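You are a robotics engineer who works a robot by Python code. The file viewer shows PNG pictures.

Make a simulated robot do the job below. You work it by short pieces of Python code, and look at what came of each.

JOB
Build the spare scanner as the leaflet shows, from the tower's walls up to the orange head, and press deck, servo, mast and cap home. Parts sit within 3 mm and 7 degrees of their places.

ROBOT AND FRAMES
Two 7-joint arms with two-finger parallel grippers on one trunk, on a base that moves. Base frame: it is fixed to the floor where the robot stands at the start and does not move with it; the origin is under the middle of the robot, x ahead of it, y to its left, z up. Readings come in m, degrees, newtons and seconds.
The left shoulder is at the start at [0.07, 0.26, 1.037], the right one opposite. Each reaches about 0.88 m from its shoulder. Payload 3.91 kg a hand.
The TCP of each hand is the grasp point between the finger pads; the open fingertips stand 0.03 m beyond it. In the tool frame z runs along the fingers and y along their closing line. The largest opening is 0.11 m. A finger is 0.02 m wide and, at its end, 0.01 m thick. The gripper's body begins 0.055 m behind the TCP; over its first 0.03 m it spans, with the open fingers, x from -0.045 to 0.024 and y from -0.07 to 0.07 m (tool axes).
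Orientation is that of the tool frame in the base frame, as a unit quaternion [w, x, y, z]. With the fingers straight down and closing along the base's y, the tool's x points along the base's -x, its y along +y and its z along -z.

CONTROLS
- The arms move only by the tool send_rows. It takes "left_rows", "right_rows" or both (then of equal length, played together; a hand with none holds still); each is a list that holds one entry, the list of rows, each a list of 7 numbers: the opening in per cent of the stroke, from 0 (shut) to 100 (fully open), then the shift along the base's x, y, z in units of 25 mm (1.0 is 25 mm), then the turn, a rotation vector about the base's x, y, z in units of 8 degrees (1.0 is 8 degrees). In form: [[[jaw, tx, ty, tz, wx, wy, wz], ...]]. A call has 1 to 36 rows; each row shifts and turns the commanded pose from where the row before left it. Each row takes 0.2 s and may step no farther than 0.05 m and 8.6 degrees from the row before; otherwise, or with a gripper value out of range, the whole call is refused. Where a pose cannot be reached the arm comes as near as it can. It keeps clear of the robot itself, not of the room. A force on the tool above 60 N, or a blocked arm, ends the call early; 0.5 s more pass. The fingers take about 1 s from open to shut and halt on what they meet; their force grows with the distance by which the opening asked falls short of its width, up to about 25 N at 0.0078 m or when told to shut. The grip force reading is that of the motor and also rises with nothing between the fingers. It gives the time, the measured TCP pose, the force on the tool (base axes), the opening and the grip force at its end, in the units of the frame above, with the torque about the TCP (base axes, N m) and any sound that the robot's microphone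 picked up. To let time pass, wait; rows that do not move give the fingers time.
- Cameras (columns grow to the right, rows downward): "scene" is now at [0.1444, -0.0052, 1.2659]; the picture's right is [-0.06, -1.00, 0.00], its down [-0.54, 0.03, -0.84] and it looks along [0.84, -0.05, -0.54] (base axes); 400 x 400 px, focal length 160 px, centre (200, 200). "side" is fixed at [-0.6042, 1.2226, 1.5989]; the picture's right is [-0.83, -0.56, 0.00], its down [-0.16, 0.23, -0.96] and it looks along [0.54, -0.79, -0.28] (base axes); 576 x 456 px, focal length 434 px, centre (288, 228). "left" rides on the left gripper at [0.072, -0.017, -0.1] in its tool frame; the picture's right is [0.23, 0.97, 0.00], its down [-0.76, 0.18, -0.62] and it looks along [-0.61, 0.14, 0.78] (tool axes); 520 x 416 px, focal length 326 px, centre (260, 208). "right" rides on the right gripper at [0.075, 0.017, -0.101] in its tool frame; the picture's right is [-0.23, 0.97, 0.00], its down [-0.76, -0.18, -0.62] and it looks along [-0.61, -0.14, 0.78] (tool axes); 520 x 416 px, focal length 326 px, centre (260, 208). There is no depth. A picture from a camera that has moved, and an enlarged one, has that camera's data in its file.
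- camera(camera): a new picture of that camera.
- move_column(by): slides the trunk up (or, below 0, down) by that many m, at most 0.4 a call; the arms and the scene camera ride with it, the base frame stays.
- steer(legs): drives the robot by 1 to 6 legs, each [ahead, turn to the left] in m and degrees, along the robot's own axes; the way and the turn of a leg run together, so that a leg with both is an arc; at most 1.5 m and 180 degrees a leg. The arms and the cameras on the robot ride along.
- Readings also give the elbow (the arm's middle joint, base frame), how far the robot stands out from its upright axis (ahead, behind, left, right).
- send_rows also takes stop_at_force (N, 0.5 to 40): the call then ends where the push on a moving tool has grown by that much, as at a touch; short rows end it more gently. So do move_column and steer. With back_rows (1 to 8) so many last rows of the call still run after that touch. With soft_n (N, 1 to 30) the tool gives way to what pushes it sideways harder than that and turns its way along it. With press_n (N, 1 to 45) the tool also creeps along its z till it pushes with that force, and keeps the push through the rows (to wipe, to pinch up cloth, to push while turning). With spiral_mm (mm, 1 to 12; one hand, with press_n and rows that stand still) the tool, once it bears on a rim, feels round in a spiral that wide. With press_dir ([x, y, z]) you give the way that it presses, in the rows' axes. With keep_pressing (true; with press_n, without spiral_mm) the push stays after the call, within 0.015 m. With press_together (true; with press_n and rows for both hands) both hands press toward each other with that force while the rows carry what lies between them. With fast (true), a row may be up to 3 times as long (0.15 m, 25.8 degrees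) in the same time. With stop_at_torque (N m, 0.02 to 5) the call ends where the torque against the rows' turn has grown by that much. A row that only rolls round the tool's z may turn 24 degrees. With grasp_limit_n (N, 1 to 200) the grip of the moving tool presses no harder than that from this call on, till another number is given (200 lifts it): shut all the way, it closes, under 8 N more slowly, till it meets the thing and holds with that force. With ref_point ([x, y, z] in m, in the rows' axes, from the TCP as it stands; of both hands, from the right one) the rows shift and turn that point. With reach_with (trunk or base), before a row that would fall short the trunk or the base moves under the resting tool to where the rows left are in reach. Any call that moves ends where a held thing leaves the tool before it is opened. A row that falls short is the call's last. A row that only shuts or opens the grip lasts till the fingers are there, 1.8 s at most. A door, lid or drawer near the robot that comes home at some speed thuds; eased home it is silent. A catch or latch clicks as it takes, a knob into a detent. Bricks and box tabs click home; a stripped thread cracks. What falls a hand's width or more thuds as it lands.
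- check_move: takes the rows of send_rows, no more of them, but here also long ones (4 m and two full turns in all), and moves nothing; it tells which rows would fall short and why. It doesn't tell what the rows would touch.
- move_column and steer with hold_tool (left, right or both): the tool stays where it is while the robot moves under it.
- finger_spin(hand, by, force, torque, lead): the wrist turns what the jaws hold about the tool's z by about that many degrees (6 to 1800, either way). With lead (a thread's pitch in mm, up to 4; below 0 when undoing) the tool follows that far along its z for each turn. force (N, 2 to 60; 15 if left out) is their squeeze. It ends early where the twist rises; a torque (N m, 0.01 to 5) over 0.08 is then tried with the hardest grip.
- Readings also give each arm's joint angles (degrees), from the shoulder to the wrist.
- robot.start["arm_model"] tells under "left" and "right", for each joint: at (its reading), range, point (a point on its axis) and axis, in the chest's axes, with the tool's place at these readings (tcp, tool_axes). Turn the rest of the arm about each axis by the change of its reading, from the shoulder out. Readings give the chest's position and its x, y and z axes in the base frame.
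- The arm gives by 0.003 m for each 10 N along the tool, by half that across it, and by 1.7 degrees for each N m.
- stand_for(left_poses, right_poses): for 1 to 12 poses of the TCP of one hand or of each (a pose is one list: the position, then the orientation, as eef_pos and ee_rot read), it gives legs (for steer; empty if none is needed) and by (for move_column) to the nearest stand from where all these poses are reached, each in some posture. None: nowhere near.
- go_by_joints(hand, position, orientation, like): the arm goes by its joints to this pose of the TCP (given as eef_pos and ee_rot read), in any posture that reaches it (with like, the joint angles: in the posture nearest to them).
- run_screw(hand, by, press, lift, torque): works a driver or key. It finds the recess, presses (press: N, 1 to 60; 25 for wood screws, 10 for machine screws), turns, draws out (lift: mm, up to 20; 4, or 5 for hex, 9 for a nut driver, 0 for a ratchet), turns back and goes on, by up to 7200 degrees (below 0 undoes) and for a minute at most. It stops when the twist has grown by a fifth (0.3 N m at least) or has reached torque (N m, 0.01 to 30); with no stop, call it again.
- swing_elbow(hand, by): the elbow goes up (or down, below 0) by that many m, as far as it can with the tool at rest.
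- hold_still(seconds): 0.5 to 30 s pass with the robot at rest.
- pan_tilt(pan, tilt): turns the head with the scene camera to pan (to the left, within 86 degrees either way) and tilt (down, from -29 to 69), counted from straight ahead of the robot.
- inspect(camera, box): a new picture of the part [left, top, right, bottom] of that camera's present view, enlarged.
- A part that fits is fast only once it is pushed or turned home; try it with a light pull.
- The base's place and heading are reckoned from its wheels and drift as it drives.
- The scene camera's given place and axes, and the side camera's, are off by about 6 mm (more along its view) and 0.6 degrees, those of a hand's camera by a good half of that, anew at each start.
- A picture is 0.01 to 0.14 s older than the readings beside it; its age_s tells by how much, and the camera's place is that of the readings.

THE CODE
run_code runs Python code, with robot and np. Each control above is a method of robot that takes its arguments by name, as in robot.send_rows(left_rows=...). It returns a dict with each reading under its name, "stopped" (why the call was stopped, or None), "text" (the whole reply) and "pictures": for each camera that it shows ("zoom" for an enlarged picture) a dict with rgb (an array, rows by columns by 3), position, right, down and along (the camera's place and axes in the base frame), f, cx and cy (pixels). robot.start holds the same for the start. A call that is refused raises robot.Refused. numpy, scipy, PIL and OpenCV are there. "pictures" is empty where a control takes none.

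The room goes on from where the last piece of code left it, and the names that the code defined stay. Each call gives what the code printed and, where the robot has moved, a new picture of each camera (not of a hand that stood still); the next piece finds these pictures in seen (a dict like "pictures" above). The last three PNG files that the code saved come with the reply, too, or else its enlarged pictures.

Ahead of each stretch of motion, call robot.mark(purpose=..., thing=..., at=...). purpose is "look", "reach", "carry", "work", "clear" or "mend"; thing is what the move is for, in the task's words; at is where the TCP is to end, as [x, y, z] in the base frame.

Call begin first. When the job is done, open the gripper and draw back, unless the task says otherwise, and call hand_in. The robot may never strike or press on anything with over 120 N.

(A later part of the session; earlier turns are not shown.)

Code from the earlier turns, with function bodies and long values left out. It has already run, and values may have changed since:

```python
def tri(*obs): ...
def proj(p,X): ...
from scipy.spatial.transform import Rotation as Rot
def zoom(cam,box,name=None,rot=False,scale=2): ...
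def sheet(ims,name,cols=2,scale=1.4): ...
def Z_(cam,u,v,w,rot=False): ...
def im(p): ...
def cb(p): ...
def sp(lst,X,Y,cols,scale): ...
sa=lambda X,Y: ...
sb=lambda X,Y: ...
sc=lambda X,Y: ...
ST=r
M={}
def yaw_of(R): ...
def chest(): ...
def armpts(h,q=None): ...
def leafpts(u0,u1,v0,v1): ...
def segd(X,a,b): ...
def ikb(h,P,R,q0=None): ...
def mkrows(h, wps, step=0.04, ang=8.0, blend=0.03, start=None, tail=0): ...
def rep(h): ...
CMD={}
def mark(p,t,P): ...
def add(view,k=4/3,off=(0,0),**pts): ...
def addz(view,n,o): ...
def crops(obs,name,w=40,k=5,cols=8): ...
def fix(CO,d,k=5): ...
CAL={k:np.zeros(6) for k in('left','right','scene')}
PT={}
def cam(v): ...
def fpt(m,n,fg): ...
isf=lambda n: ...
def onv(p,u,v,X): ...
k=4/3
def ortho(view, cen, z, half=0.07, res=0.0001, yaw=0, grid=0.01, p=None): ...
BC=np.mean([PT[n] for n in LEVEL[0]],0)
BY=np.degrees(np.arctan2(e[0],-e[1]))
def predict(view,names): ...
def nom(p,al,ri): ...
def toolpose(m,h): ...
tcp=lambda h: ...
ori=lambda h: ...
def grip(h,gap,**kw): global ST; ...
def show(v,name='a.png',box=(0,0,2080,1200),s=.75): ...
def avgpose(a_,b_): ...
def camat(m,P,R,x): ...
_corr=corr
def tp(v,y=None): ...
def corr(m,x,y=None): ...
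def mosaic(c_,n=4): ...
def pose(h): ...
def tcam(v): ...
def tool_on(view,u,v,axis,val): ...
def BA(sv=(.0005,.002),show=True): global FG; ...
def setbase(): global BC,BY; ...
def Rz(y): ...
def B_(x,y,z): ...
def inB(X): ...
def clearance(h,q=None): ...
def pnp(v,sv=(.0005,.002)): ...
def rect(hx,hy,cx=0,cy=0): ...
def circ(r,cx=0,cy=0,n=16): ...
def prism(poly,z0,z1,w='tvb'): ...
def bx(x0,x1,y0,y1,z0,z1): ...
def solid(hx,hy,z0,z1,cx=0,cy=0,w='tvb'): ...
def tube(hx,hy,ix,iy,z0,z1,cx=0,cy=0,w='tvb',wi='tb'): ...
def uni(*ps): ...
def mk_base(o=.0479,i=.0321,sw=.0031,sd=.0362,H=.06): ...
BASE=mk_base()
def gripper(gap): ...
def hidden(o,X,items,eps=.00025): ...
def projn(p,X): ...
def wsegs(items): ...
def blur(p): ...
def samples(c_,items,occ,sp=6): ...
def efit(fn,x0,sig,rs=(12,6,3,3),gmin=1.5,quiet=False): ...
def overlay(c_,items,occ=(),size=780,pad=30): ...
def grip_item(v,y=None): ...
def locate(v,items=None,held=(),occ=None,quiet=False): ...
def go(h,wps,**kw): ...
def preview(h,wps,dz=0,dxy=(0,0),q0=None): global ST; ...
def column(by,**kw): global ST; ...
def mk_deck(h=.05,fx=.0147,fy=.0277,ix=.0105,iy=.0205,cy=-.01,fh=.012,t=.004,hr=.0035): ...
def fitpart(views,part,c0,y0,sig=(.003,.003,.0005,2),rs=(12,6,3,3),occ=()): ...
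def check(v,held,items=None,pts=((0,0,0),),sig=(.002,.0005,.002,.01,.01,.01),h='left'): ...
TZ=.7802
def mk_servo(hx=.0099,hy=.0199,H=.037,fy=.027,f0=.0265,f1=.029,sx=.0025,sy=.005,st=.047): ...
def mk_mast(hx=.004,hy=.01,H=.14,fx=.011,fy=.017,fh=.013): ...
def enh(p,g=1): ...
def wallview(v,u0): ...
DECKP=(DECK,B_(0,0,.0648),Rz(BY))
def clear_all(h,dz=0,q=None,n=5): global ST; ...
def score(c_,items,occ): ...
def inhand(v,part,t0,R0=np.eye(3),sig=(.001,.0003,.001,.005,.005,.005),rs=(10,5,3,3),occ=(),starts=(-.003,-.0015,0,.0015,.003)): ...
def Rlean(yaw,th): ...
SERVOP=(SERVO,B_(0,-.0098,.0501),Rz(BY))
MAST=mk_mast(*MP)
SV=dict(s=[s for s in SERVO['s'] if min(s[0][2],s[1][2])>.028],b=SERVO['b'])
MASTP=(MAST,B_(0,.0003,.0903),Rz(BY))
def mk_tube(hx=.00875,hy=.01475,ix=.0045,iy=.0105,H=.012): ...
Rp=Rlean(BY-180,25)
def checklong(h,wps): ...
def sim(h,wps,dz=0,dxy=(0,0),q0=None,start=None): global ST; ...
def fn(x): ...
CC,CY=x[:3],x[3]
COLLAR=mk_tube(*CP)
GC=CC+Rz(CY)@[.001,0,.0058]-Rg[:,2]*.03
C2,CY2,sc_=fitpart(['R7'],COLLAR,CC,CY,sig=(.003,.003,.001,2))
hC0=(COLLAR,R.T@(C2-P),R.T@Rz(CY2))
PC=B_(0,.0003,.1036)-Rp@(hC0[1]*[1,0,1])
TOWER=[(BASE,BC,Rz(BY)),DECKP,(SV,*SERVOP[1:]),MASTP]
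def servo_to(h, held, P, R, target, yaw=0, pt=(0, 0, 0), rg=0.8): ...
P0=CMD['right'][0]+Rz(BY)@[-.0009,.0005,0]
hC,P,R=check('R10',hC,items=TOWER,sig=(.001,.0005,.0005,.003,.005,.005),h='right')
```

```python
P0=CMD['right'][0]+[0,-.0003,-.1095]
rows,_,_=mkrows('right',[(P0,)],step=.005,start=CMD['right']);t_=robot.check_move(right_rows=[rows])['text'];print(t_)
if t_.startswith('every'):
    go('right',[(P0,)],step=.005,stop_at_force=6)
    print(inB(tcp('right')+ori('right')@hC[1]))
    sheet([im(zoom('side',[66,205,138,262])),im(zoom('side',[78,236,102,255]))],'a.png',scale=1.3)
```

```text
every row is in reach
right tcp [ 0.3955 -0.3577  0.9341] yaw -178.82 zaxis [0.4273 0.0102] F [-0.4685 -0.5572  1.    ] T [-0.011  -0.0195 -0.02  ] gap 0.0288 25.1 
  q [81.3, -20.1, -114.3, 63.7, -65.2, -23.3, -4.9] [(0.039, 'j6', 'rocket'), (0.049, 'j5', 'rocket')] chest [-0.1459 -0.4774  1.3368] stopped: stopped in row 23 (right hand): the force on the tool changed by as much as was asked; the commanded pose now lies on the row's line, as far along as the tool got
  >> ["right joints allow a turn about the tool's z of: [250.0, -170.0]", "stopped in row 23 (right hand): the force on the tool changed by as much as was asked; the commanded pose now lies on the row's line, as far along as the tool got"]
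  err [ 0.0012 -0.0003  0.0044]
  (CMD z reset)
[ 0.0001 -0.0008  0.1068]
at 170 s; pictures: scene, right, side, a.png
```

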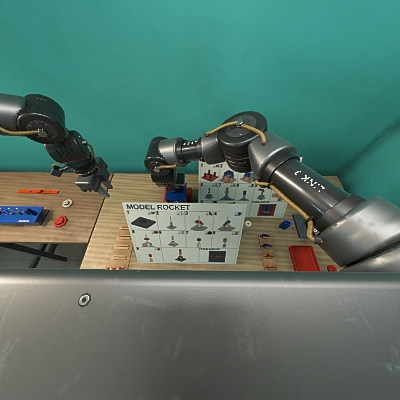

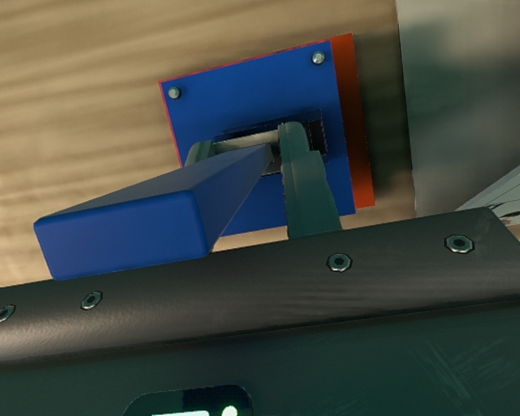

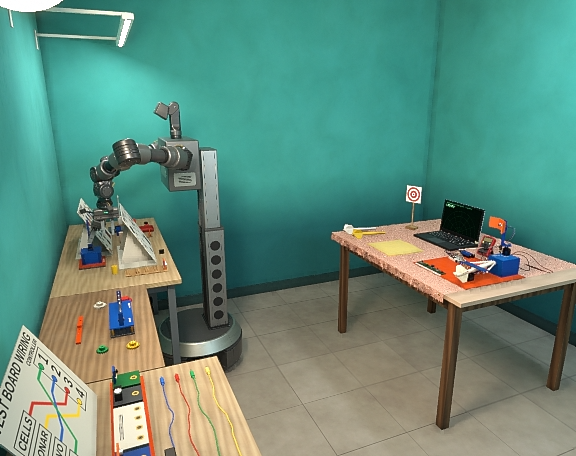

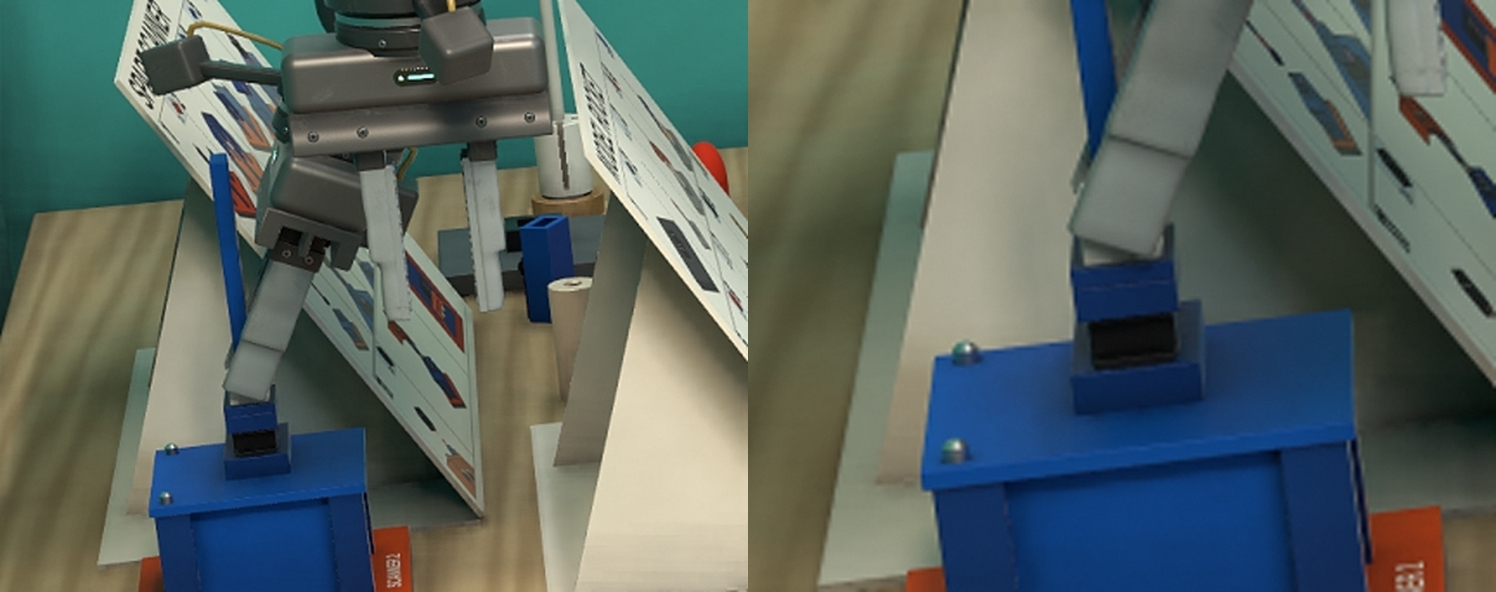

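```python
sl=np.array([PT[n] for n in('slFL','slNL','slNR','slFR')]);e=sl[0]+sl[1]-sl[2]-sl[3];LY=np.degrees(np.arctan2(e[1],e[0]))-90
def fn(x): return [(cam(v),[(mk_tube(*x[4:]),x[:3],Rz(x[3]))],[]) for v in('R0','R4','S0')]
x=efit(fn,[*sl.mean(0)[:2],TZ,LY,.009,.0149,.0043,.0104,.062],[.002,.002,.0004,2]+[.0003]*4+[.001],rs=(4,3,2));LC,LY,LP=x[:3],x[3],x[4:];SLEEVE=mk_tube(*LP)
GL=LC+[0,0,LP[4]-.016+.03];PL=B_(0,.0003,.1162+LP[4]+.014)
P1=CMD['right'][0]
wp=[(P1+[-.004,0,.08],None,.046),(P1+[-.015,0,.165],),((.33,-.62,1.12),Rlean(-150,10)),((.275,-.84,1.0),LY-90,.04),(GL+[0,0,.07],),(GL+[0,0,.035],)]
back=[(GL,),(GL+[0,0,.1],),((.28,-.8,1.1),-150),((.34,-.6,1.15),-215),(PL+[0,-.03,.16],BY-270),(PL+[0,0,.125],),(PL,),(PL+[0,0,.1],)]
checklong('right',wp+back);sim('right',wp+back)
```

```text
n [116, 126, 45] med res 0.25 x [  0.2625   -0.87613   0.78032 -26.62918   0.00884   0.01479   0.00431
   0.01037   0.06161] sd [0.00007 0.00015 0.00034 0.40272 0.00008 0.0001  0.00011 0.00018 0.00041]
18 right hand would fall short: row 16, 17, 18 (row 16: joint 2 at its end (1 is at the shoulder); short by 0.011 m and 0.0 degrees; no clear posture reaches the last pose from here; it does with the base 0.1 m ahead and 0.0 to the left; it does with the tool turned by [13.0, -8.0, 0.0] degrees about the base axes; with reach_with the robot looks for a place from which the rows are in reach)
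[ 0.39  -0.357  1.014] -179 0.0 [  90  -18 -107   72  -74  -20    1] (0.057, 'j6', 'rocket')
[ 0.379 -0.357  1.099] -179 0.0 [  99  -17 -100   79  -82  -15    6] (0.088, 'body', 'rocket')
[ 0.33 -0.62  1.12] -150 0.0 [101  27 -95 121 -81  -1 -25] (0.112, 'body', 'rocket')
[ 0.275 -0.84   1.   ] -117 0.0 [  89   57 -105  120  -76   -8  -91] (0.09, 'body', 'rocket')
[ 0.263 -0.876  0.926] -117 0.0 [  80   61 -109  113  -66  -15 -103] (0.084, 'body', 'scanner')
[ 0.263 -0.876  0.891] -117 0.0 [  76   59 -110  108  -61  -17 -106] (0.066, 'body', 'scanner')
[ 0.263 -0.876  0.856] -117 0.0 [  71   57 -111  104  -56  -18 -109] (0.048, 'body', 'scanner')
[ 0.263 -0.876  0.956] -117 0.0 [  84   62 -108  116  -70  -13 -100] (0.065, 'body', 'scanner')
[ 0.28 -0.8   1.1 ] -150 0.0 [ 104   52 -103  127  -83    5  -45] (0.112, 'body', 'scanner')
[ 0.34 -0.6   1.15] 145 0.0 [106  20 -98 109 -83  14  34] (0.137, 'body', 'rocket')
[ 0.406 -0.386  1.147] 91 0.0 [ 105  -19 -105   52  -83   24   70] (0.132, 'j6', 'wall')
[ 0.406 -0.356  1.112] 91 0.71 [ 103  -22 -110   50  -76   25   73] (0.131, 'j6', 'wall')
[ 0.406 -0.356  0.987] 91 1.13 [  85  -22 -103   41  -76    5   64] (0.074, 'cam', 'scanner')
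[ 0.406 -0.356  1.087] 91 0.92 [  99  -22 -108   49  -77   20   71] (0.088, 'body', 'scanner')
at 170 s; pictures: scene, side
```

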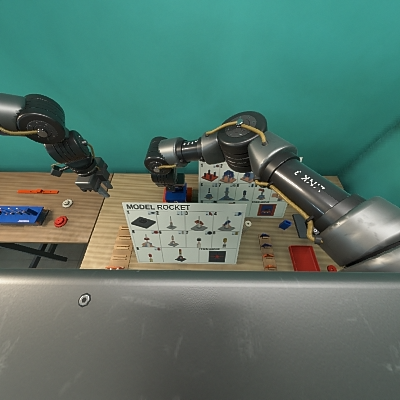

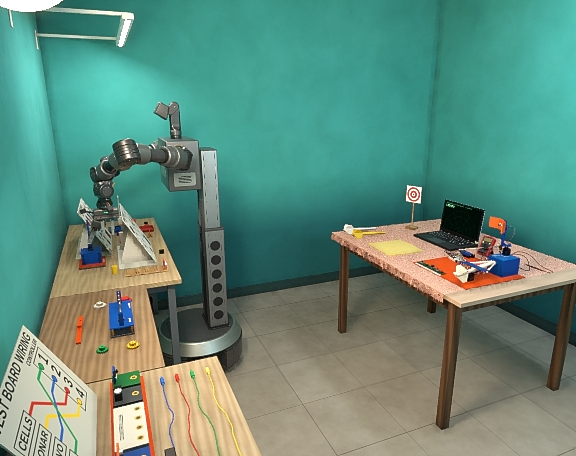

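```python
for t_ in(-12,-15):
    Rg=Rlean(LY-90,t_);Rp=Rlean(BY-270,t_);GL=LC+[0,0,LP[4]-.009]-Rg[:,2]*.022;PL=B_(0,.0003,.1162+LP[4]-.009)-Rp[:,2]*.022
    wp=[(P1+[-.004,0,.08],None,.046),(P1+[-.015,0,.165],),((.33,-.62,1.13),Rlean(-150,8)),((.275,-.86,1.02),Rg,.04),(GL+[0,0,.07],),(GL+[0,0,.035],)]
    back=[(GL,),(GL+[0,0,.1],),((.28,-.8,1.1),Rlean(-150,t_)),((.34,-.6,1.16),Rlean(-215,t_)),(PL+[0,-.03,.16],Rp),(PL+[0,0,.125],),(PL,),(PL+[0,0,.1],)]
    checklong('right',wp+back);sim('right',wp+back)
```

```text
18 every row is in reach
[ 0.39  -0.357  1.014] -179 0.0 [  90  -18 -107   72  -74  -20    1] (0.057, 'j6', 'rocket')
[ 0.379 -0.357  1.099] -179 0.0 [  99  -17 -100   79  -82  -15    6] (0.088, 'body', 'rocket')
[ 0.33 -0.62  1.13] -150 0.0 [102  26 -94 119 -82   2 -26] (0.115, 'body', 'rocket')
[ 0.275 -0.86   1.02 ] -117 0.0 [  98   50 -115  118  -83   -4  -85] (0.103, 'body', 'rocket')
[ 0.265 -0.872  0.924] -117 0.0 [  86   50 -118  110  -73  -14  -92] (0.074, 'body', 'scanner')
[ 0.265 -0.872  0.889] -117 0.0 [  81   48 -119  106  -69  -16  -95] (0.056, 'body', 'scanner')
[ 0.265 -0.872  0.854] -117 0.0 [  77   46 -120  100  -65  -17  -97] (0.038, 'cam', 'scanner')
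[ 0.265 -0.872  0.954] -117 0.0 [  90   51 -118  114  -76  -11  -90] (0.055, 'cam', 'scanner')
[ 0.28 -0.8   1.1 ] -150 0.0 [ 109   44 -114  120  -83   15  -47] (0.093, 'cam', 'scanner')
[ 0.34 -0.6   1.16] 145 0.0 [106  23 -99 102 -79  25  27] (0.147, 'body', 'rocket')
[ 0.406 -0.391  1.145] 91 0.0 [101  -7 -96  67 -76  16  76] (0.132, 'j6', 'wall')
[ 0.406 -0.361  1.11 ] 91 0.0 [ 98 -12 -99  60 -73  15  75] (0.131, 'j6', 'wall')
[ 0.406 -0.361  0.985] 91 0.0 [  86  -14 -106   54  -64   10   70] (0.056, 'cam', 'scanner')
[ 0.406 -0.361  1.085] 91 0.0 [  96  -12 -100   60  -71   14   74] (0.076, 'body', 'scanner')
18 every row is in reach
[ 0.39  -0.357  1.014] -179 0.0 [  90  -18 -107   72  -74  -20    1] (0.057, 'j6', 'rocket')
[ 0.379 -0.357  1.099] -179 0.0 [  99  -17 -100   79  -82  -15    6] (0.088, 'body', 'rocket')
[ 0.33 -0.62  1.13] -150 0.0 [102  26 -94 119 -82   2 -26] (0.115, 'body', 'rocket')
[ 0.275 -0.86   1.02 ] -117 0.0 [  99   47 -118  117  -83   -3  -84] (0.102, 'body', 'rocket')
[ 0.265 -0.871  0.924] -117 0.0 [  87   46 -122  109  -74  -13  -89] (0.069, 'cam', 'scanner')
[ 0.265 -0.871  0.889] -117 0.0 [  83   45 -123  105  -70  -15  -92] (0.051, 'cam', 'scanner')
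[ 0.265 -0.871  0.854] -117 0.0 [  78   43 -123   99  -66  -16  -95] (0.033, 'cam', 'scanner')
[ 0.265 -0.871  0.954] -117 0.0 [  91   47 -121  113  -77  -10  -87] (0.05, 'cam', 'scanner')
[ 0.28 -0.8   1.1 ] -150 0.0 [ 110   41 -116  117  -83   18  -48] (0.087, 'cam', 'scanner')
[ 0.34 -0.6   1.16] 145 0.0 [106  23 -99 101 -78  28  25] (0.142, 'cam', 'scanner')
[ 0.406 -0.392  1.145] 91 0.0 [100  -4 -94  70 -74  15  77] (0.132, 'j6', 'wall')
[ 0.406 -0.362  1.11 ] 91 0.0 [ 97  -9 -97  64 -71  14  76] (0.131, 'j6', 'wall')
[ 0.406 -0.362  0.985] 91 0.0 [  85  -11 -104   58  -62    8   71] (0.053, 'cam', 'scanner')
[ 0.406 -0.362  1.085] 91 0.0 [ 95  -9 -98  63 -69  13  75] (0.072, 'body', 'scanner')
at 170 s; pictures: scene, side
```

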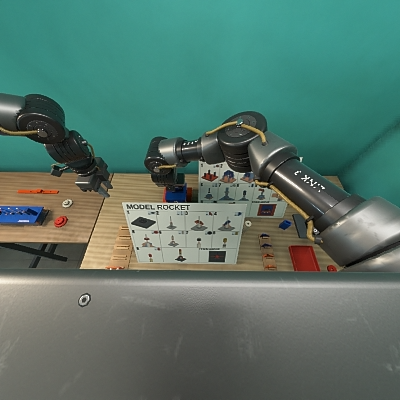

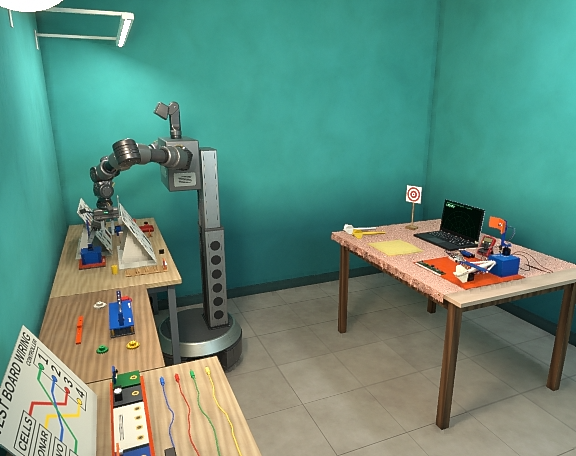

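```python
t_=-12;Rg=Rlean(LY-90,t_);Rp=Rlean(BY-270,t_);GL=LC+[0,0,LP[4]-.009]-Rg[:,2]*.022;PL=B_(0,.0003,.1162+LP[4]-.009)-Rp[:,2]*.022
mark('clear','white collar',P1+[-.015,0,.15])
grip('right',.044)
go('right',[(P1+[-.004,0,.08],None,.046),(P1+[-.015,0,.15],)],blend=.02)
M['R11']=mosaic('right')
mark('reach','blue sleeve',GL)
go('right',[(P1+[-.025,-.04,.18],),((.33,-.62,1.13),Rlean(-150,8)),((.275,-.86,1.02),Rg,.04),(GL+[0,0,.07],),(GL+[0,0,.035],)],blend=.025)
M['R12']=mosaic('right')
L2_,LY2,sc_=fitpart(['R12'],SLEEVE,LC,LY,sig=(.003,.003,.001,2));print(L2_-LC,LY2-LY)
sheet([overlay(*sc_[0],size=700,pad=70),im(zoom('side',[72,222,112,262])).resize((700,700))],'a.png',scale=1)
```

```text
right tcp [ 0.3939 -0.3576  0.934 ] yaw -178.76 zaxis [0.4264 0.0086] F [-0.3355  0.4974  0.3   ] T [0.   0.   0.02] gap 0.0437 0.0 
  q [81.2, -20.1, -114.3, 63.8, -65.3, -23.4, -4.7] [(0.037, 'j6', 'rocket'), (0.047, 'j5', 'rocket')] chest [-0.1459 -0.4773  1.3368] stopped: None
  >> ["right joints allow a turn about the tool's z of: [250.0, -170.0]"]
right tcp [ 0.3807 -0.3588  1.082 ] yaw -178.22 zaxis [0.425  0.0146] F [ 0.856  0.698 -0.4  ] T [ 0.0085 -0.0305  0.01  ] gap 0.0469 0.2 
  q [101.3, -18.3, -107.5, 80.5, -74.5, -11.0, 8.5] [(0.103, 'body', 'rocket'), (0.123, 'flange', 'rocket')] chest [-0.1453 -0.4776  1.3364] stopped: None
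  >> ["right joints allow a turn about the tool's z of: [160.0, -100.0]"]
  err [ 0.0015 -0.0014 -0.0021]
right tcp [ 0.2643 -0.8733  0.8896] yaw -116.63 zaxis [-0.0944 -0.1873] F [ 0.1947 -0.1099 -0.1   ] T [ 0.0222  0.0029 -0.02  ] gap 0.0396 0.0 
  q [83.6, 47.0, -123.3, 105.9, -66.5, -15.1, -93.8] [(0.057, 'body', 'scanner'), (0.057, 'cam', 'scanner')] chest [-0.1457 -0.4778  1.3372] stopped: None
  >> ["right joints allow a turn about the tool's z of: [270.0, -80.0]"]
  err [-0.0002 -0.0013  0.0001]
n [303] med res 0.42 x [  0.26177  -0.87704   0.78009 -26.80814] sd [0.00008 0.00009 0.00019 0.13685]
[-0.0007 -0.0009 -0.0002] -0.1789599357850804
at 176 s; pictures: scene, right, side, a.png
```

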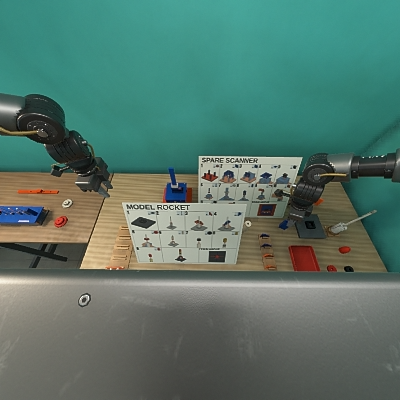

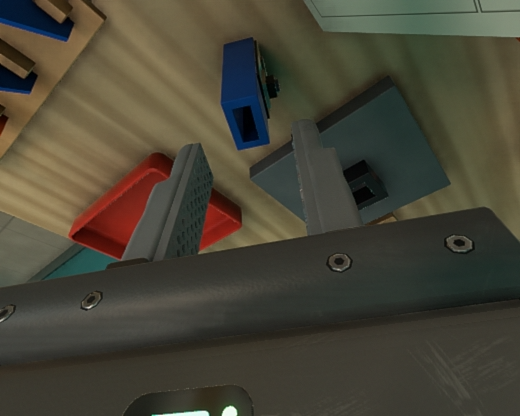

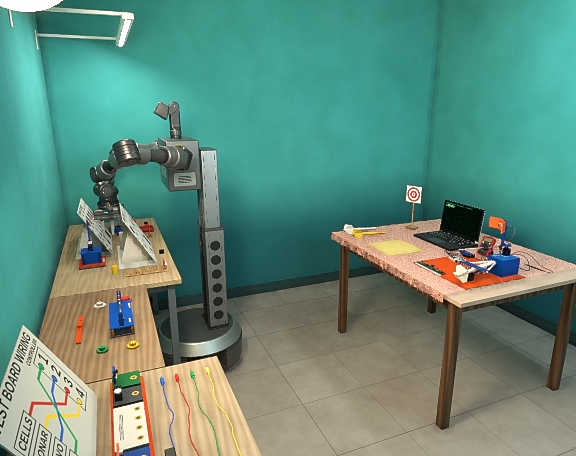

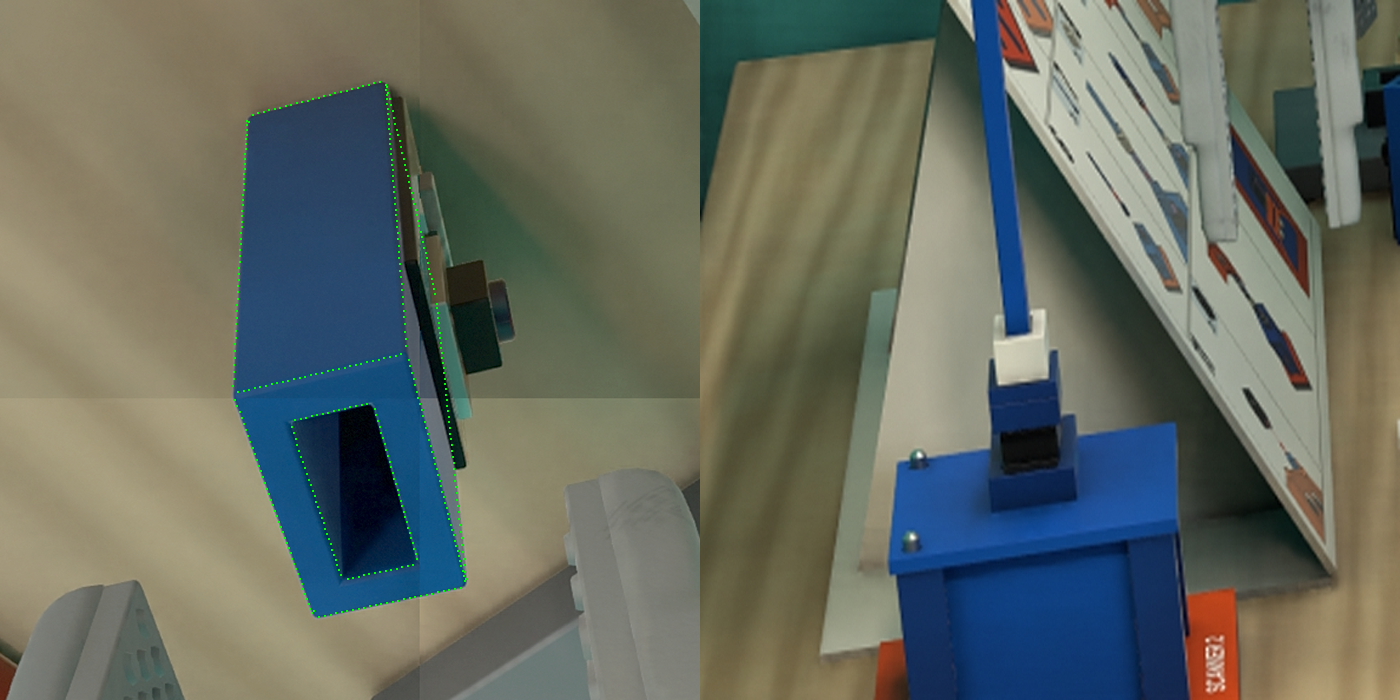

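```python
CMD['right']=(CMD['right'][0]+[.0005,-.0004,.0003],CMD['right'][1]);GL=GL+[0,0,.0025]
go('right',[(GL,None,.032)],step=.012)
M['R13']=mosaic('right');C2,CY2,sc_=fitpart(['R13'],SLEEVE,LC,LY,sig=(.003,.003,.001,2),rs=(16,8,4,3,3));P,R=tp('R13');hL0=(SLEEVE,R.T@(C2-P),R.T@Rz(CY2));print(hL0[1],score(*sc_[0]))
assert abs(hL0[1][1])<.0025 and score(*sc_[0])>10
grip('right',0)
assert .016<ST['right_finger_gap']<.0185
PL=B_(0,.0003,.1162)-Rp@(hL0[1]*[1,0,1])
mark('carry','blue sleeve',PL)
go('right',[(GL+[0,0,.1],),((.29,-.82,1.1),Rlean(-150,t_)),((.34,-.6,1.17),Rlean(-215,t_)),(PL+[0,-.03,.16],Rp),(PL+[0,0,.148],),(PL+[0,0,.136],)],blend=.02)
go('right',[(PL+[0,0,.121],)],step=.006)
COLLARP=(COLLAR,B_(0,.0003,.1036),Rz(BY));TOWER.append(COLLARP)
hL,P,R=check('R14',(SLEEVE,hL0[1]*[1,0,1],hL0[2]),items=TOWER,sig=(.001,.0005,.0005,.005,.005,.005),h='right')
print(np.degrees(Rot.from_matrix(R@hL[2]@Rz(BY+180).T).as_rotvec()))
```

```text
right tcp [ 0.2645 -0.8717  0.856 ] yaw -116.63 zaxis [-0.0937 -0.1862] F [ 0.4415  0.4184 -0.3   ] T [-0.0112  0.0166 -0.03  ] gap 0.0332 0.0 
  q [79.2, 45.3, -123.6, 101.1, -62.8, -16.5, -96.4] [(0.039, 'cam', 'scanner'), (0.04, 'body', 'scanner')] chest [-0.1459 -0.4776  1.3371] stopped: None
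  >> ["right joints allow a turn about the tool's z of: [270.0, -80.0]"]
  err [-0.      0.0003 -0.0009]
n [354] med res 0.43 x [  0.2617   -0.87621   0.77923 -26.75063] sd [0.00007 0.00008 0.00013 0.11259]
[ 0.0109 -0.0005  0.0762] 21.25891
right tcp [ 0.2645 -0.8717  0.8558] yaw -116.63 zaxis [-0.0937 -0.1863] F [ 0.4974  0.3355 -0.2   ] T [-0.0054 -0.0278  0.    ] gap 0.0177 25.6 
  q [79.2, 45.3, -123.6, 101.1, -62.8, -16.5, -96.4] [(0.039, 'cam', 'scanner'), (0.04, 'body', 'scanner')] chest [-0.1458 -0.4776  1.3371] stopped: None
  >> ["right joints allow a turn about the tool's z of: [270.0, -80.0]"]
right tcp [ 0.4057 -0.3613  1.1228] yaw 91.35 zaxis [-0.0033  0.2055] F [0.2178 0.75   0.3   ] T [-0.0443 -0.0058  0.    ] gap 0.0177 24.7 
  q [102.4, -11.8, -104.2, 63.3, -68.2, 20.9, 78.8] [(0.131, 'j6', 'wall'), (0.132, 'body', 'wall')] chest [-0.1448 -0.4774  1.3367] stopped: None
  >> ["right joints allow a turn about the tool's z of: [100.0, -280.0]"]
  err [-0.0007  0.0003 -0.0013]
right tcp [ 0.4064 -0.3623  1.1076] yaw 91.49 zaxis [-0.0032  0.206 ] F [ 0.3375 -0.858   0.4   ] T [ 0.0027  0.0139 -0.03  ] gap 0.0177 25.4 
  q [100.8, -11.8, -104.7, 63.2, -67.3, 19.7, 78.5] [(0.13, 'j6', 'wall'), (0.132, 'body', 'wall')] chest [-0.1446 -0.4779  1.3367] stopped: None
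  >> ["right joints allow a turn about the tool's z of: [100.0, -280.0]"]
  err [ 0.     -0.0006 -0.0015]
in hand [ 0.011  -0.0004  0.0755] [0.4488 0.4398 0.0335] [12.5, 21.5, 21.0, 20.8, 13.1]
n [431] med res 0.27 x [ 0.00046  0.00038 -0.00032  0.00117 -0.00005  0.00104] sd [0.00011 0.00034 0.00034 0.00134 0.00055 0.00121]
tcp [ 0.4069 -0.3619  1.1073] inB [ 0.0005 -0.0052  0.3122] yaw-BY 90.25 z [-0.0033  0.2071] P-cmd [ 0.4804 -0.2375 -1.7897]
part inB [array([ 0.0011, -0.0003,  0.2361])] rot [ -0.8539   0.8118 179.974 ]
[-0.5044 -0.5553 -0.0222]
at 184 s; pictures: scene, right, side, a.png
```

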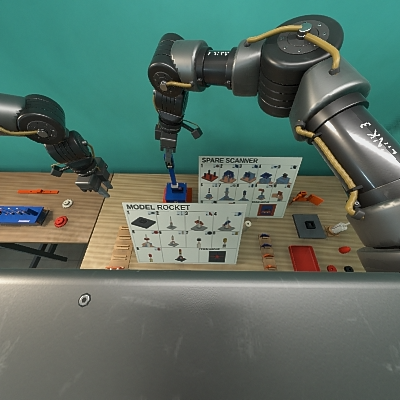

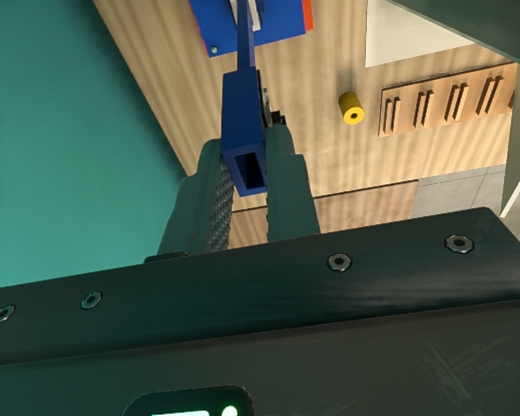

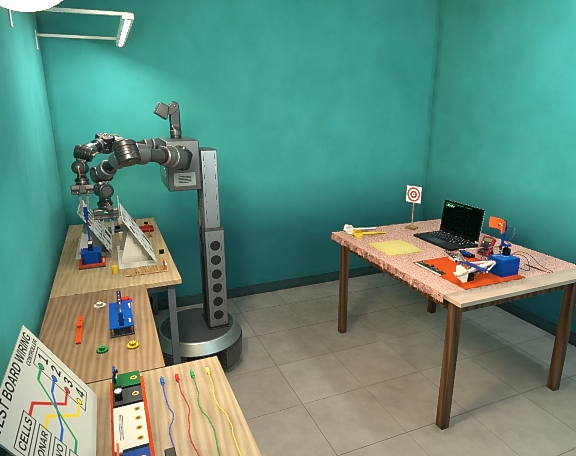

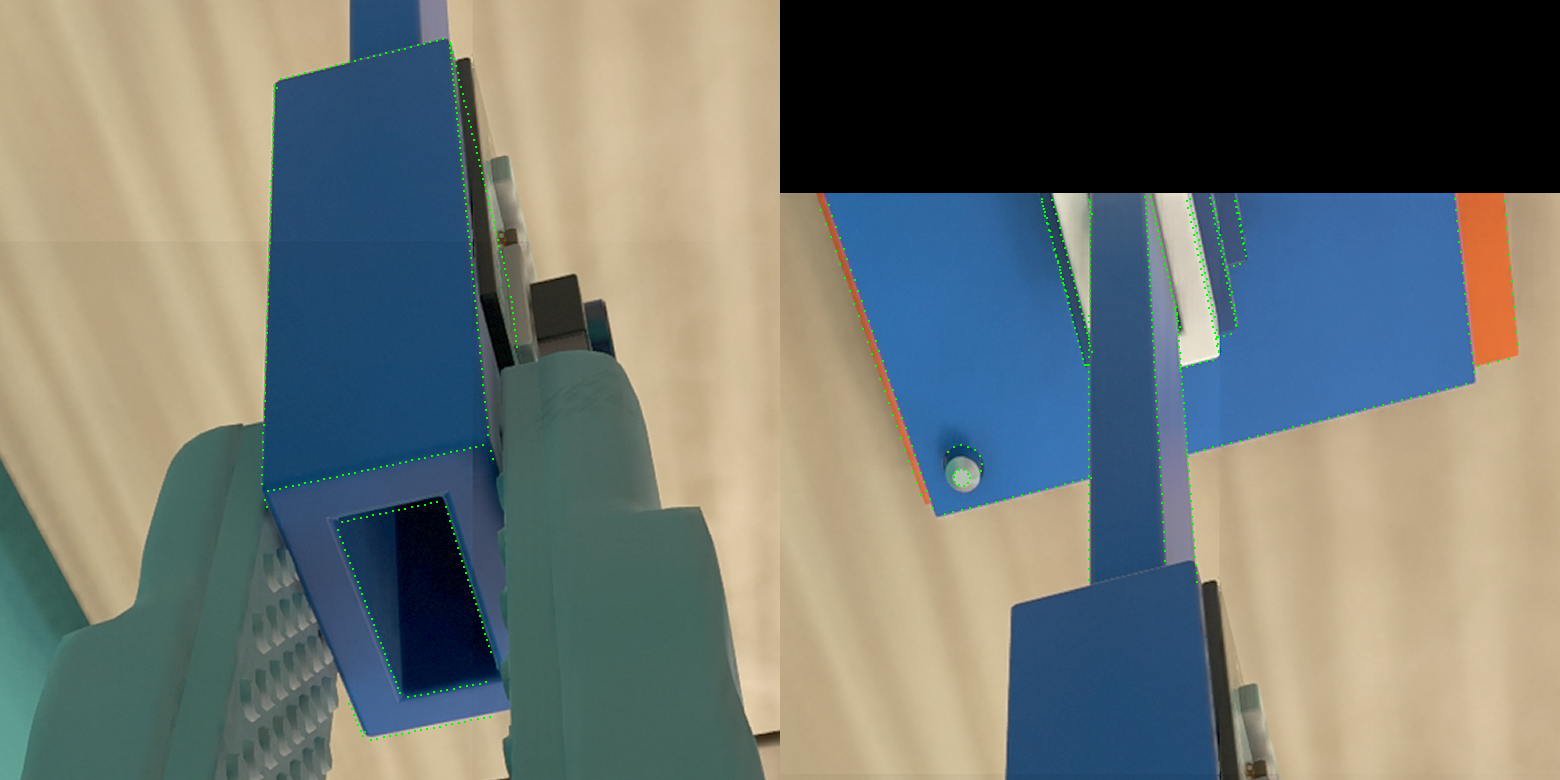

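```python
go('right',[servo_to('right',hL,P,R,(0,.0003,.2322),yaw=180,rg=.6)],step=.004,tail=1)
hL,P,R=check('R15',hL,items=TOWER,sig=(.001,.0005,.0005,.003,.003,.005),h='right')
print(np.degrees(Rot.from_matrix(R@hL[2]@Rz(BY+180).T).as_rotvec()))
def cross(item,refs,occ,camn='scene',w=50):
    p0=cb(robot.camera(camera=camn)['pictures'][camn]);p0=_corr(p0,CAL[camn]);u,v=proj(p0,item[1]);z=_corr(cb(Z_(camn,u,v,w)),CAL[camn])
    o=np.array(item[1])-z['position'];lat=np.cross([0,0,1],o);lat/=np.linalg.norm(lat);up=np.array([0,0,1.])
    sh=lambda its,x:[(p,P+lat*x[0]+up*x[1],R) for p,P,R in its]
    f1=lambda x:[(z,sh(refs,x),sh([item]+occ,x))];x1=efit(f1,[0,0],[.003,.003],rs=(6,4,3,3),quiet=True)
    f2=lambda x:[(z,sh([item],x),sh(refs+occ,x1))];x2=efit(f2,x1,[.003,.003],rs=(4,3,3),quiet=True)
    print('ref',x1*1e3,'part-ref',(x2-x1)*1e3,'lateral dir',Rz(BY).T@lat);return overlay(z,sh(refs,x1)+sh([item],x2),sh(occ,x1),size=700)
cross((SLEEVE,P+R@hL[1],R@hL[2]),[MASTP,COLLARP],[grip_item('R15')]).save('b.png')
```

```text
right tcp [ 0.4059 -0.3615  1.1035] yaw 91.33 zaxis [-0.0137  0.2139] F [ 0.7481  0.1427 -0.9   ] T [-0.0056  0.0083  0.01  ] gap 0.0177 25.0 
  q [100.2, -11.7, -104.6, 63.1, -67.0, 19.8, 78.4] [(0.13, 'body', 'scanner'), (0.13, 'j6', 'wall')] chest [-0.1444 -0.4777  1.3367] stopped: None
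  >> ["right joints allow a turn about the tool's z of: [100.0, -280.0]"]
  err [ 0.0001 -0.     -0.0017]
in hand [ 0.0112 -0.0005  0.0757] [ 0.0542 -0.1629  0.2429] [12.5, 21.2, 21.1, 21.6, 13.8]
n [420] med res 0.26 x [ 0.       0.00063 -0.00008  0.00134 -0.00128  0.00123] sd [0.00011 0.00034 0.00033 0.00135 0.00055 0.00121]
tcp [ 0.4059 -0.3609  1.1034] inB [-0.0005 -0.0042  0.3084] yaw-BY 90.12 z [-0.0127  0.2152] P-cmd [ 0.0973  0.5863 -1.7736]
part inB [array([-0.0006,  0.0013,  0.232 ])] rot [ -0.0018  -0.2006 179.718 ]
[ 0.1279  0.0017 -0.2819]
ref [-0.4035  0.5723] part-ref [ 0.5434 -0.0442] lateral dir [-0.2606  0.9655  0.    ]
at 185 s; pictures: scene, right, side, a.png, b.png
```

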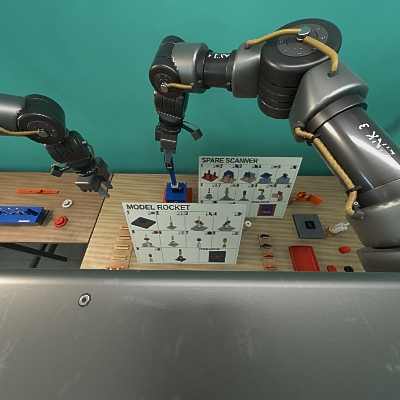

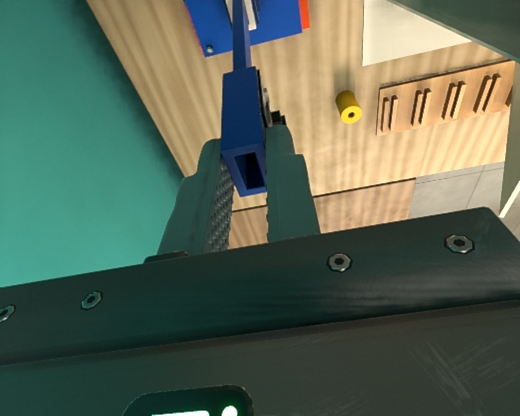

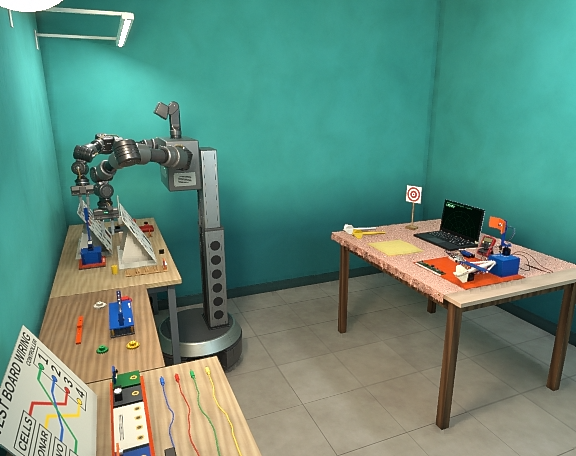

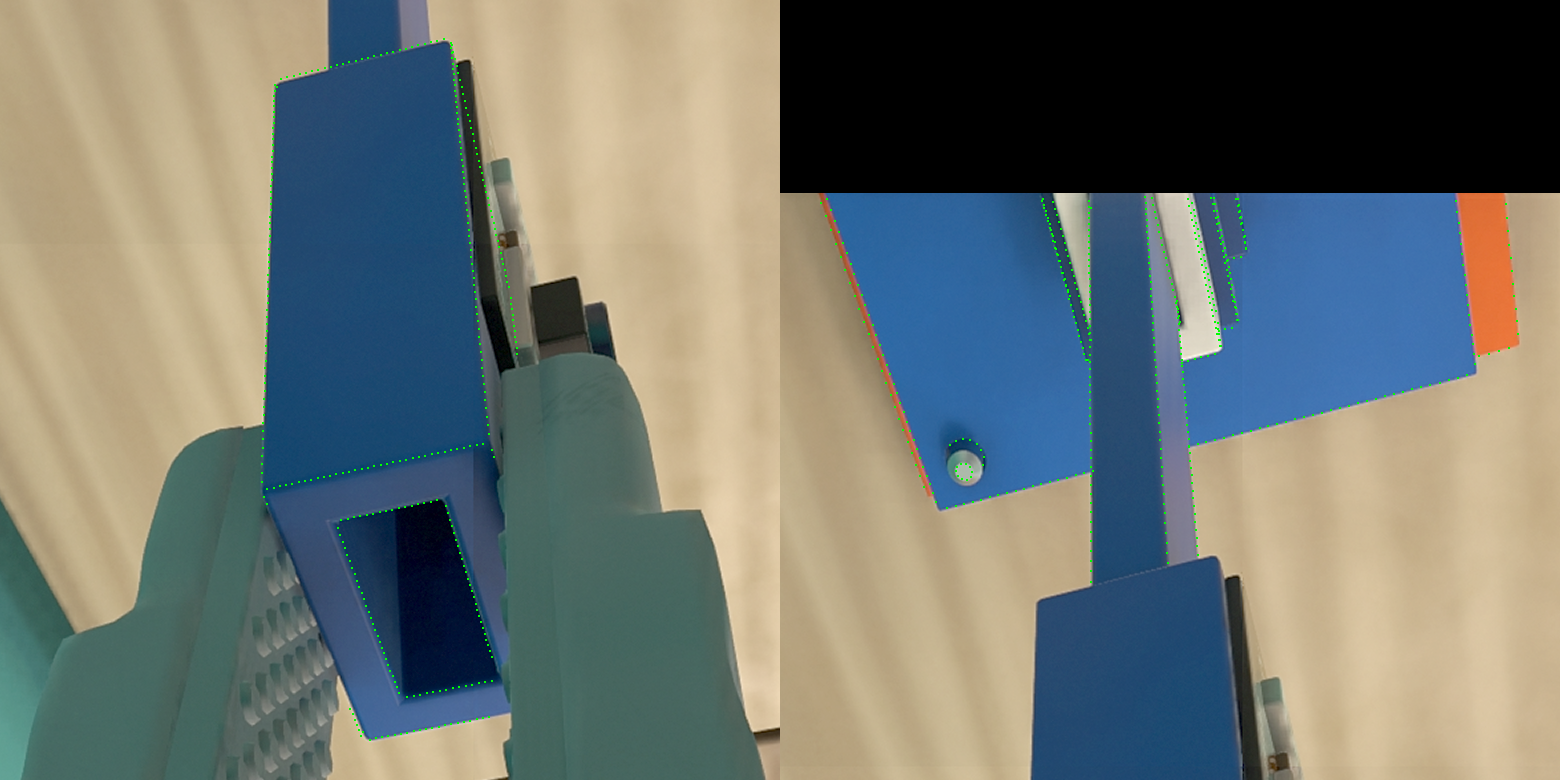

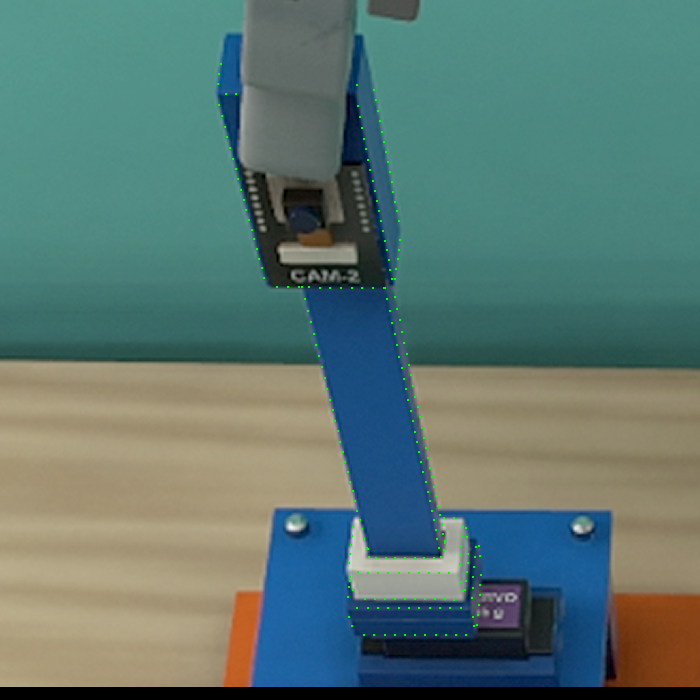

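```python
P0=CMD['right'][0]+Rz(BY)@[.0005,-.0011,0]
go('right',[(P0,)],tail=1)
go('right',[(P0+[0,0,-.02],)],step=.003,stop_at_force=5)
hL,P,R=check('R16',hL,items=TOWER,sig=(.001,.0005,.0005,.003,.003,.005),h='right')
print(np.degrees(Rot.from_matrix(R@hL[2]@Rz(BY+180).T).as_rotvec()))
```

```text
right tcp [ 0.406  -0.3624  1.1044] yaw 91.36 zaxis [-0.0126  0.2139] F [-0.0231 -0.8599  0.6   ] T [-0.0058  0.0443  0.    ] gap 0.0177 25.0 
  q [100.2, -11.5, -104.6, 63.3, -67.0, 19.7, 78.4] [(0.13, 'body', 'scanner'), (0.13, 'j6', 'wall')] chest [-0.1446 -0.4777  1.3367] stopped: None
  >> ["right joints allow a turn about the tool's z of: [100.0, -280.0]"]
  err [-0.0003  0.0002 -0.0008]
right tcp [ 0.4066 -0.3623  1.0833] yaw 91.36 zaxis [-0.013   0.2126] F [ 0.1408 -0.3875 -1.    ] T [-0.0416  0.0081 -0.03  ] gap 0.0177 24.8 
  q [98.2, -11.8, -105.6, 62.4, -65.9, 18.4, 77.7] [(0.114, 'body', 'scanner'), (0.128, 'j6', 'wall')] chest [-0.1447 -0.4778  1.3367] stopped: None
  >> ["right joints allow a turn about the tool's z of: [100.0, -280.0]"]
  err [ 0.0003  0.0002 -0.0019]
in hand [ 0.011  -0.0005  0.0753] [ 0.0372  0.0648 -0.0325] [13.0, 21.7, 21.7, 21.5, 14.2]
n [505] med res 0.46 x [ 0.0003   0.001    0.00011 -0.00005 -0.00116  0.00112] sd [0.00011 0.00027 0.0003  0.00121 0.00062 0.00121]
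tcp [ 0.4069 -0.3613  1.0834] inB [ 0.0005 -0.0046  0.2883] yaw-BY 90.14 z [-0.0121  0.2125] P-cmd [ 0.5847  1.2279 -1.8065]
part inB [array([0.0004, 0.0006, 0.2124])] rot [ -0.1238   0.1467 179.7526]
[-0.0917 -0.081  -0.2473]
at 188 s; pictures: scene, right, side, a.png
```

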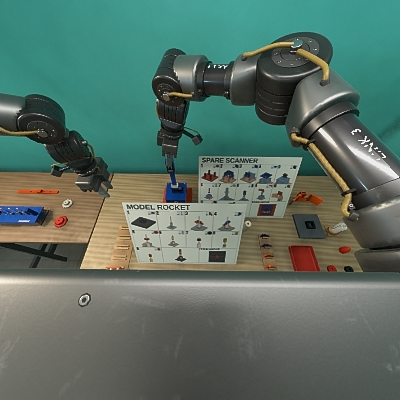

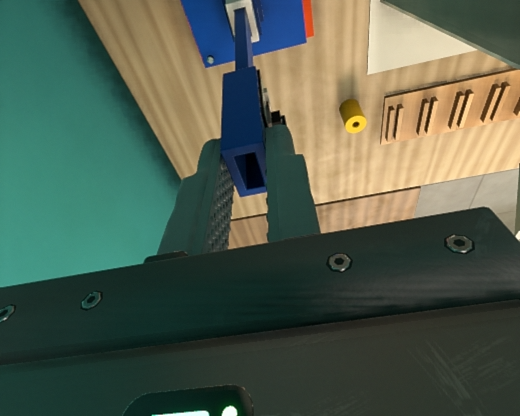

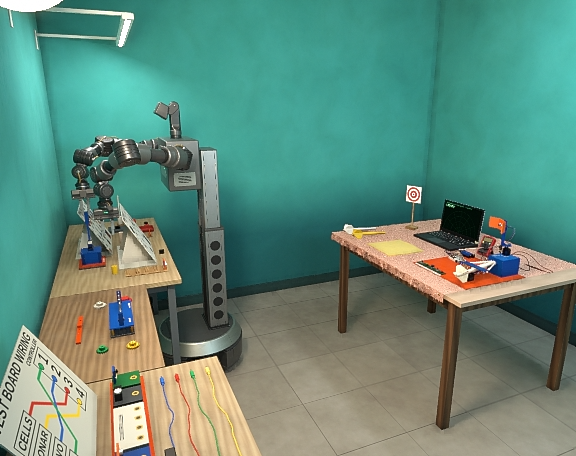

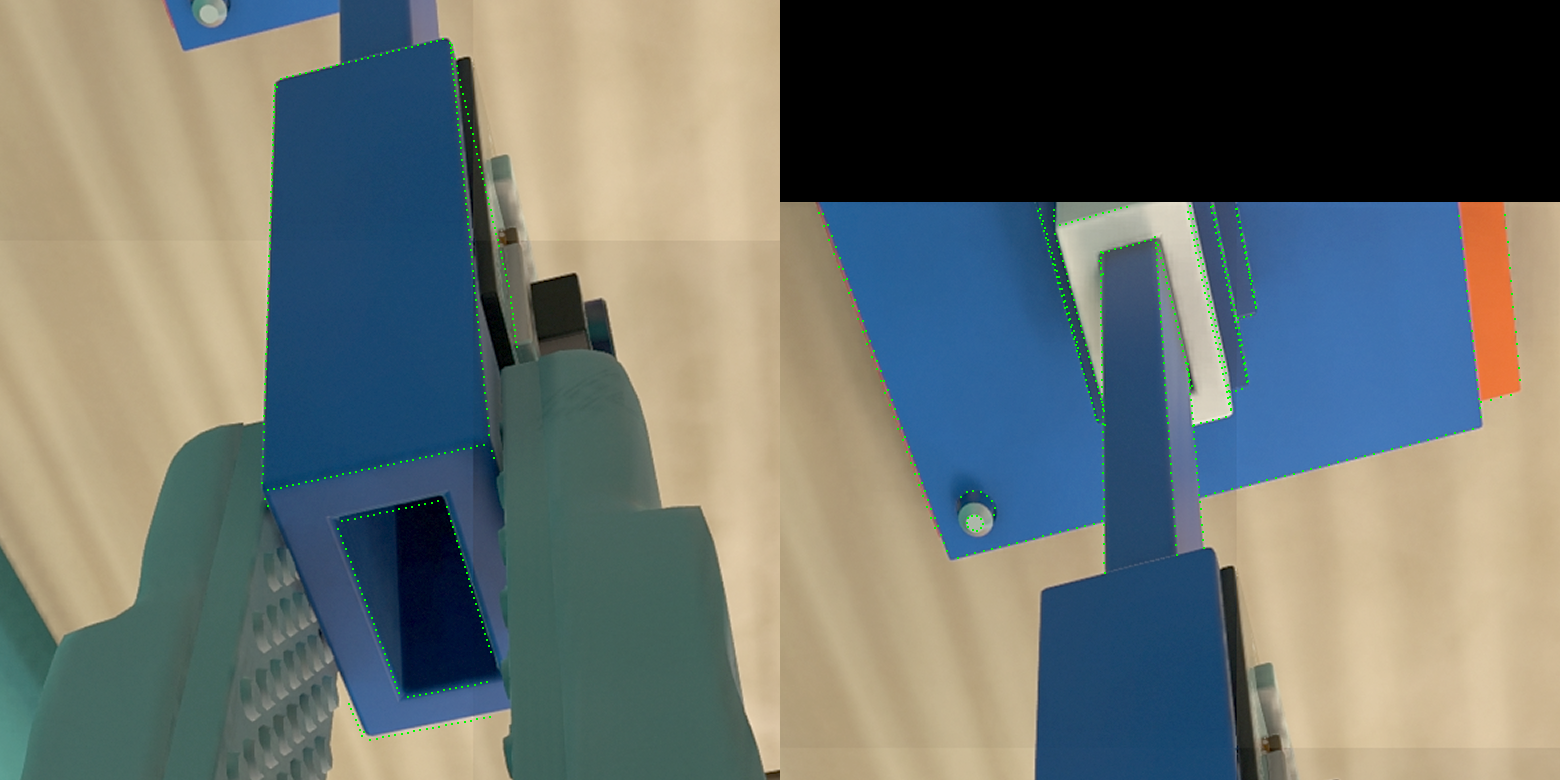

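```python
P0=CMD['right'][0]+[-.0003,-.0002,-.0968]
go('right',[(P0,)],step=.005,stop_at_force=6)
M['R17']=mosaic('right');P,R,_=locate('R17',items=TOWER,held=[hL]);print(inB(P+R@hL[1]))
print(tri((cam('S0'),1264,723),(cam('R4'),1242.5*k,416.5*k)))
HC=tri((cam('S0'),1264,723),(cam('R4'),1242.5*k,416.5*k))[0]
sheet([ortho(v,HC-[.025,0,0],HC[2],.095,.00024,1.3) for v in('R4','S0','R1','R0')],'a.png',cols=2,scale=1)
```

```text
right tcp [ 0.4064 -0.3618  0.9891] yaw 91.42 zaxis [-0.0112  0.2128] F [-0.2968 -1.5271  5.9   ] T [-0.0557  0.0468  0.    ] gap 0.0177 24.5 
  q [89.1, -13.8, -112.2, 57.3, -58.7, 14.7, 75.2] [(0.058, 'cam', 'scanner'), (0.068, 'body', 'scanner')] chest [-0.1473 -0.478   1.335 ] stopped: None
  >> ["right joints allow a turn about the tool's z of: [120.0, -270.0]"]
  err [0.0004 0.001  0.0007]
n [700] med res 0.46 x [ 0.00032  0.00082 -0.0005  -0.00182  0.00149  0.00054] sd [0.00004 0.00012 0.00014 0.00118 0.00035 0.00087]
tcp [ 0.4067 -0.361   0.9886] inB [ 0.0003 -0.0042  0.1935] yaw-BY 90.13 z [-0.0127  0.211 ] P-cmd [0.6916 1.7981 0.1805]
[0.0002 0.0009 0.1176]
(array([ 0.4388, -1.0096,  0.8238]), [0.0001, 0.0001])
at 192 s; pictures: scene, right, side, a.png
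```

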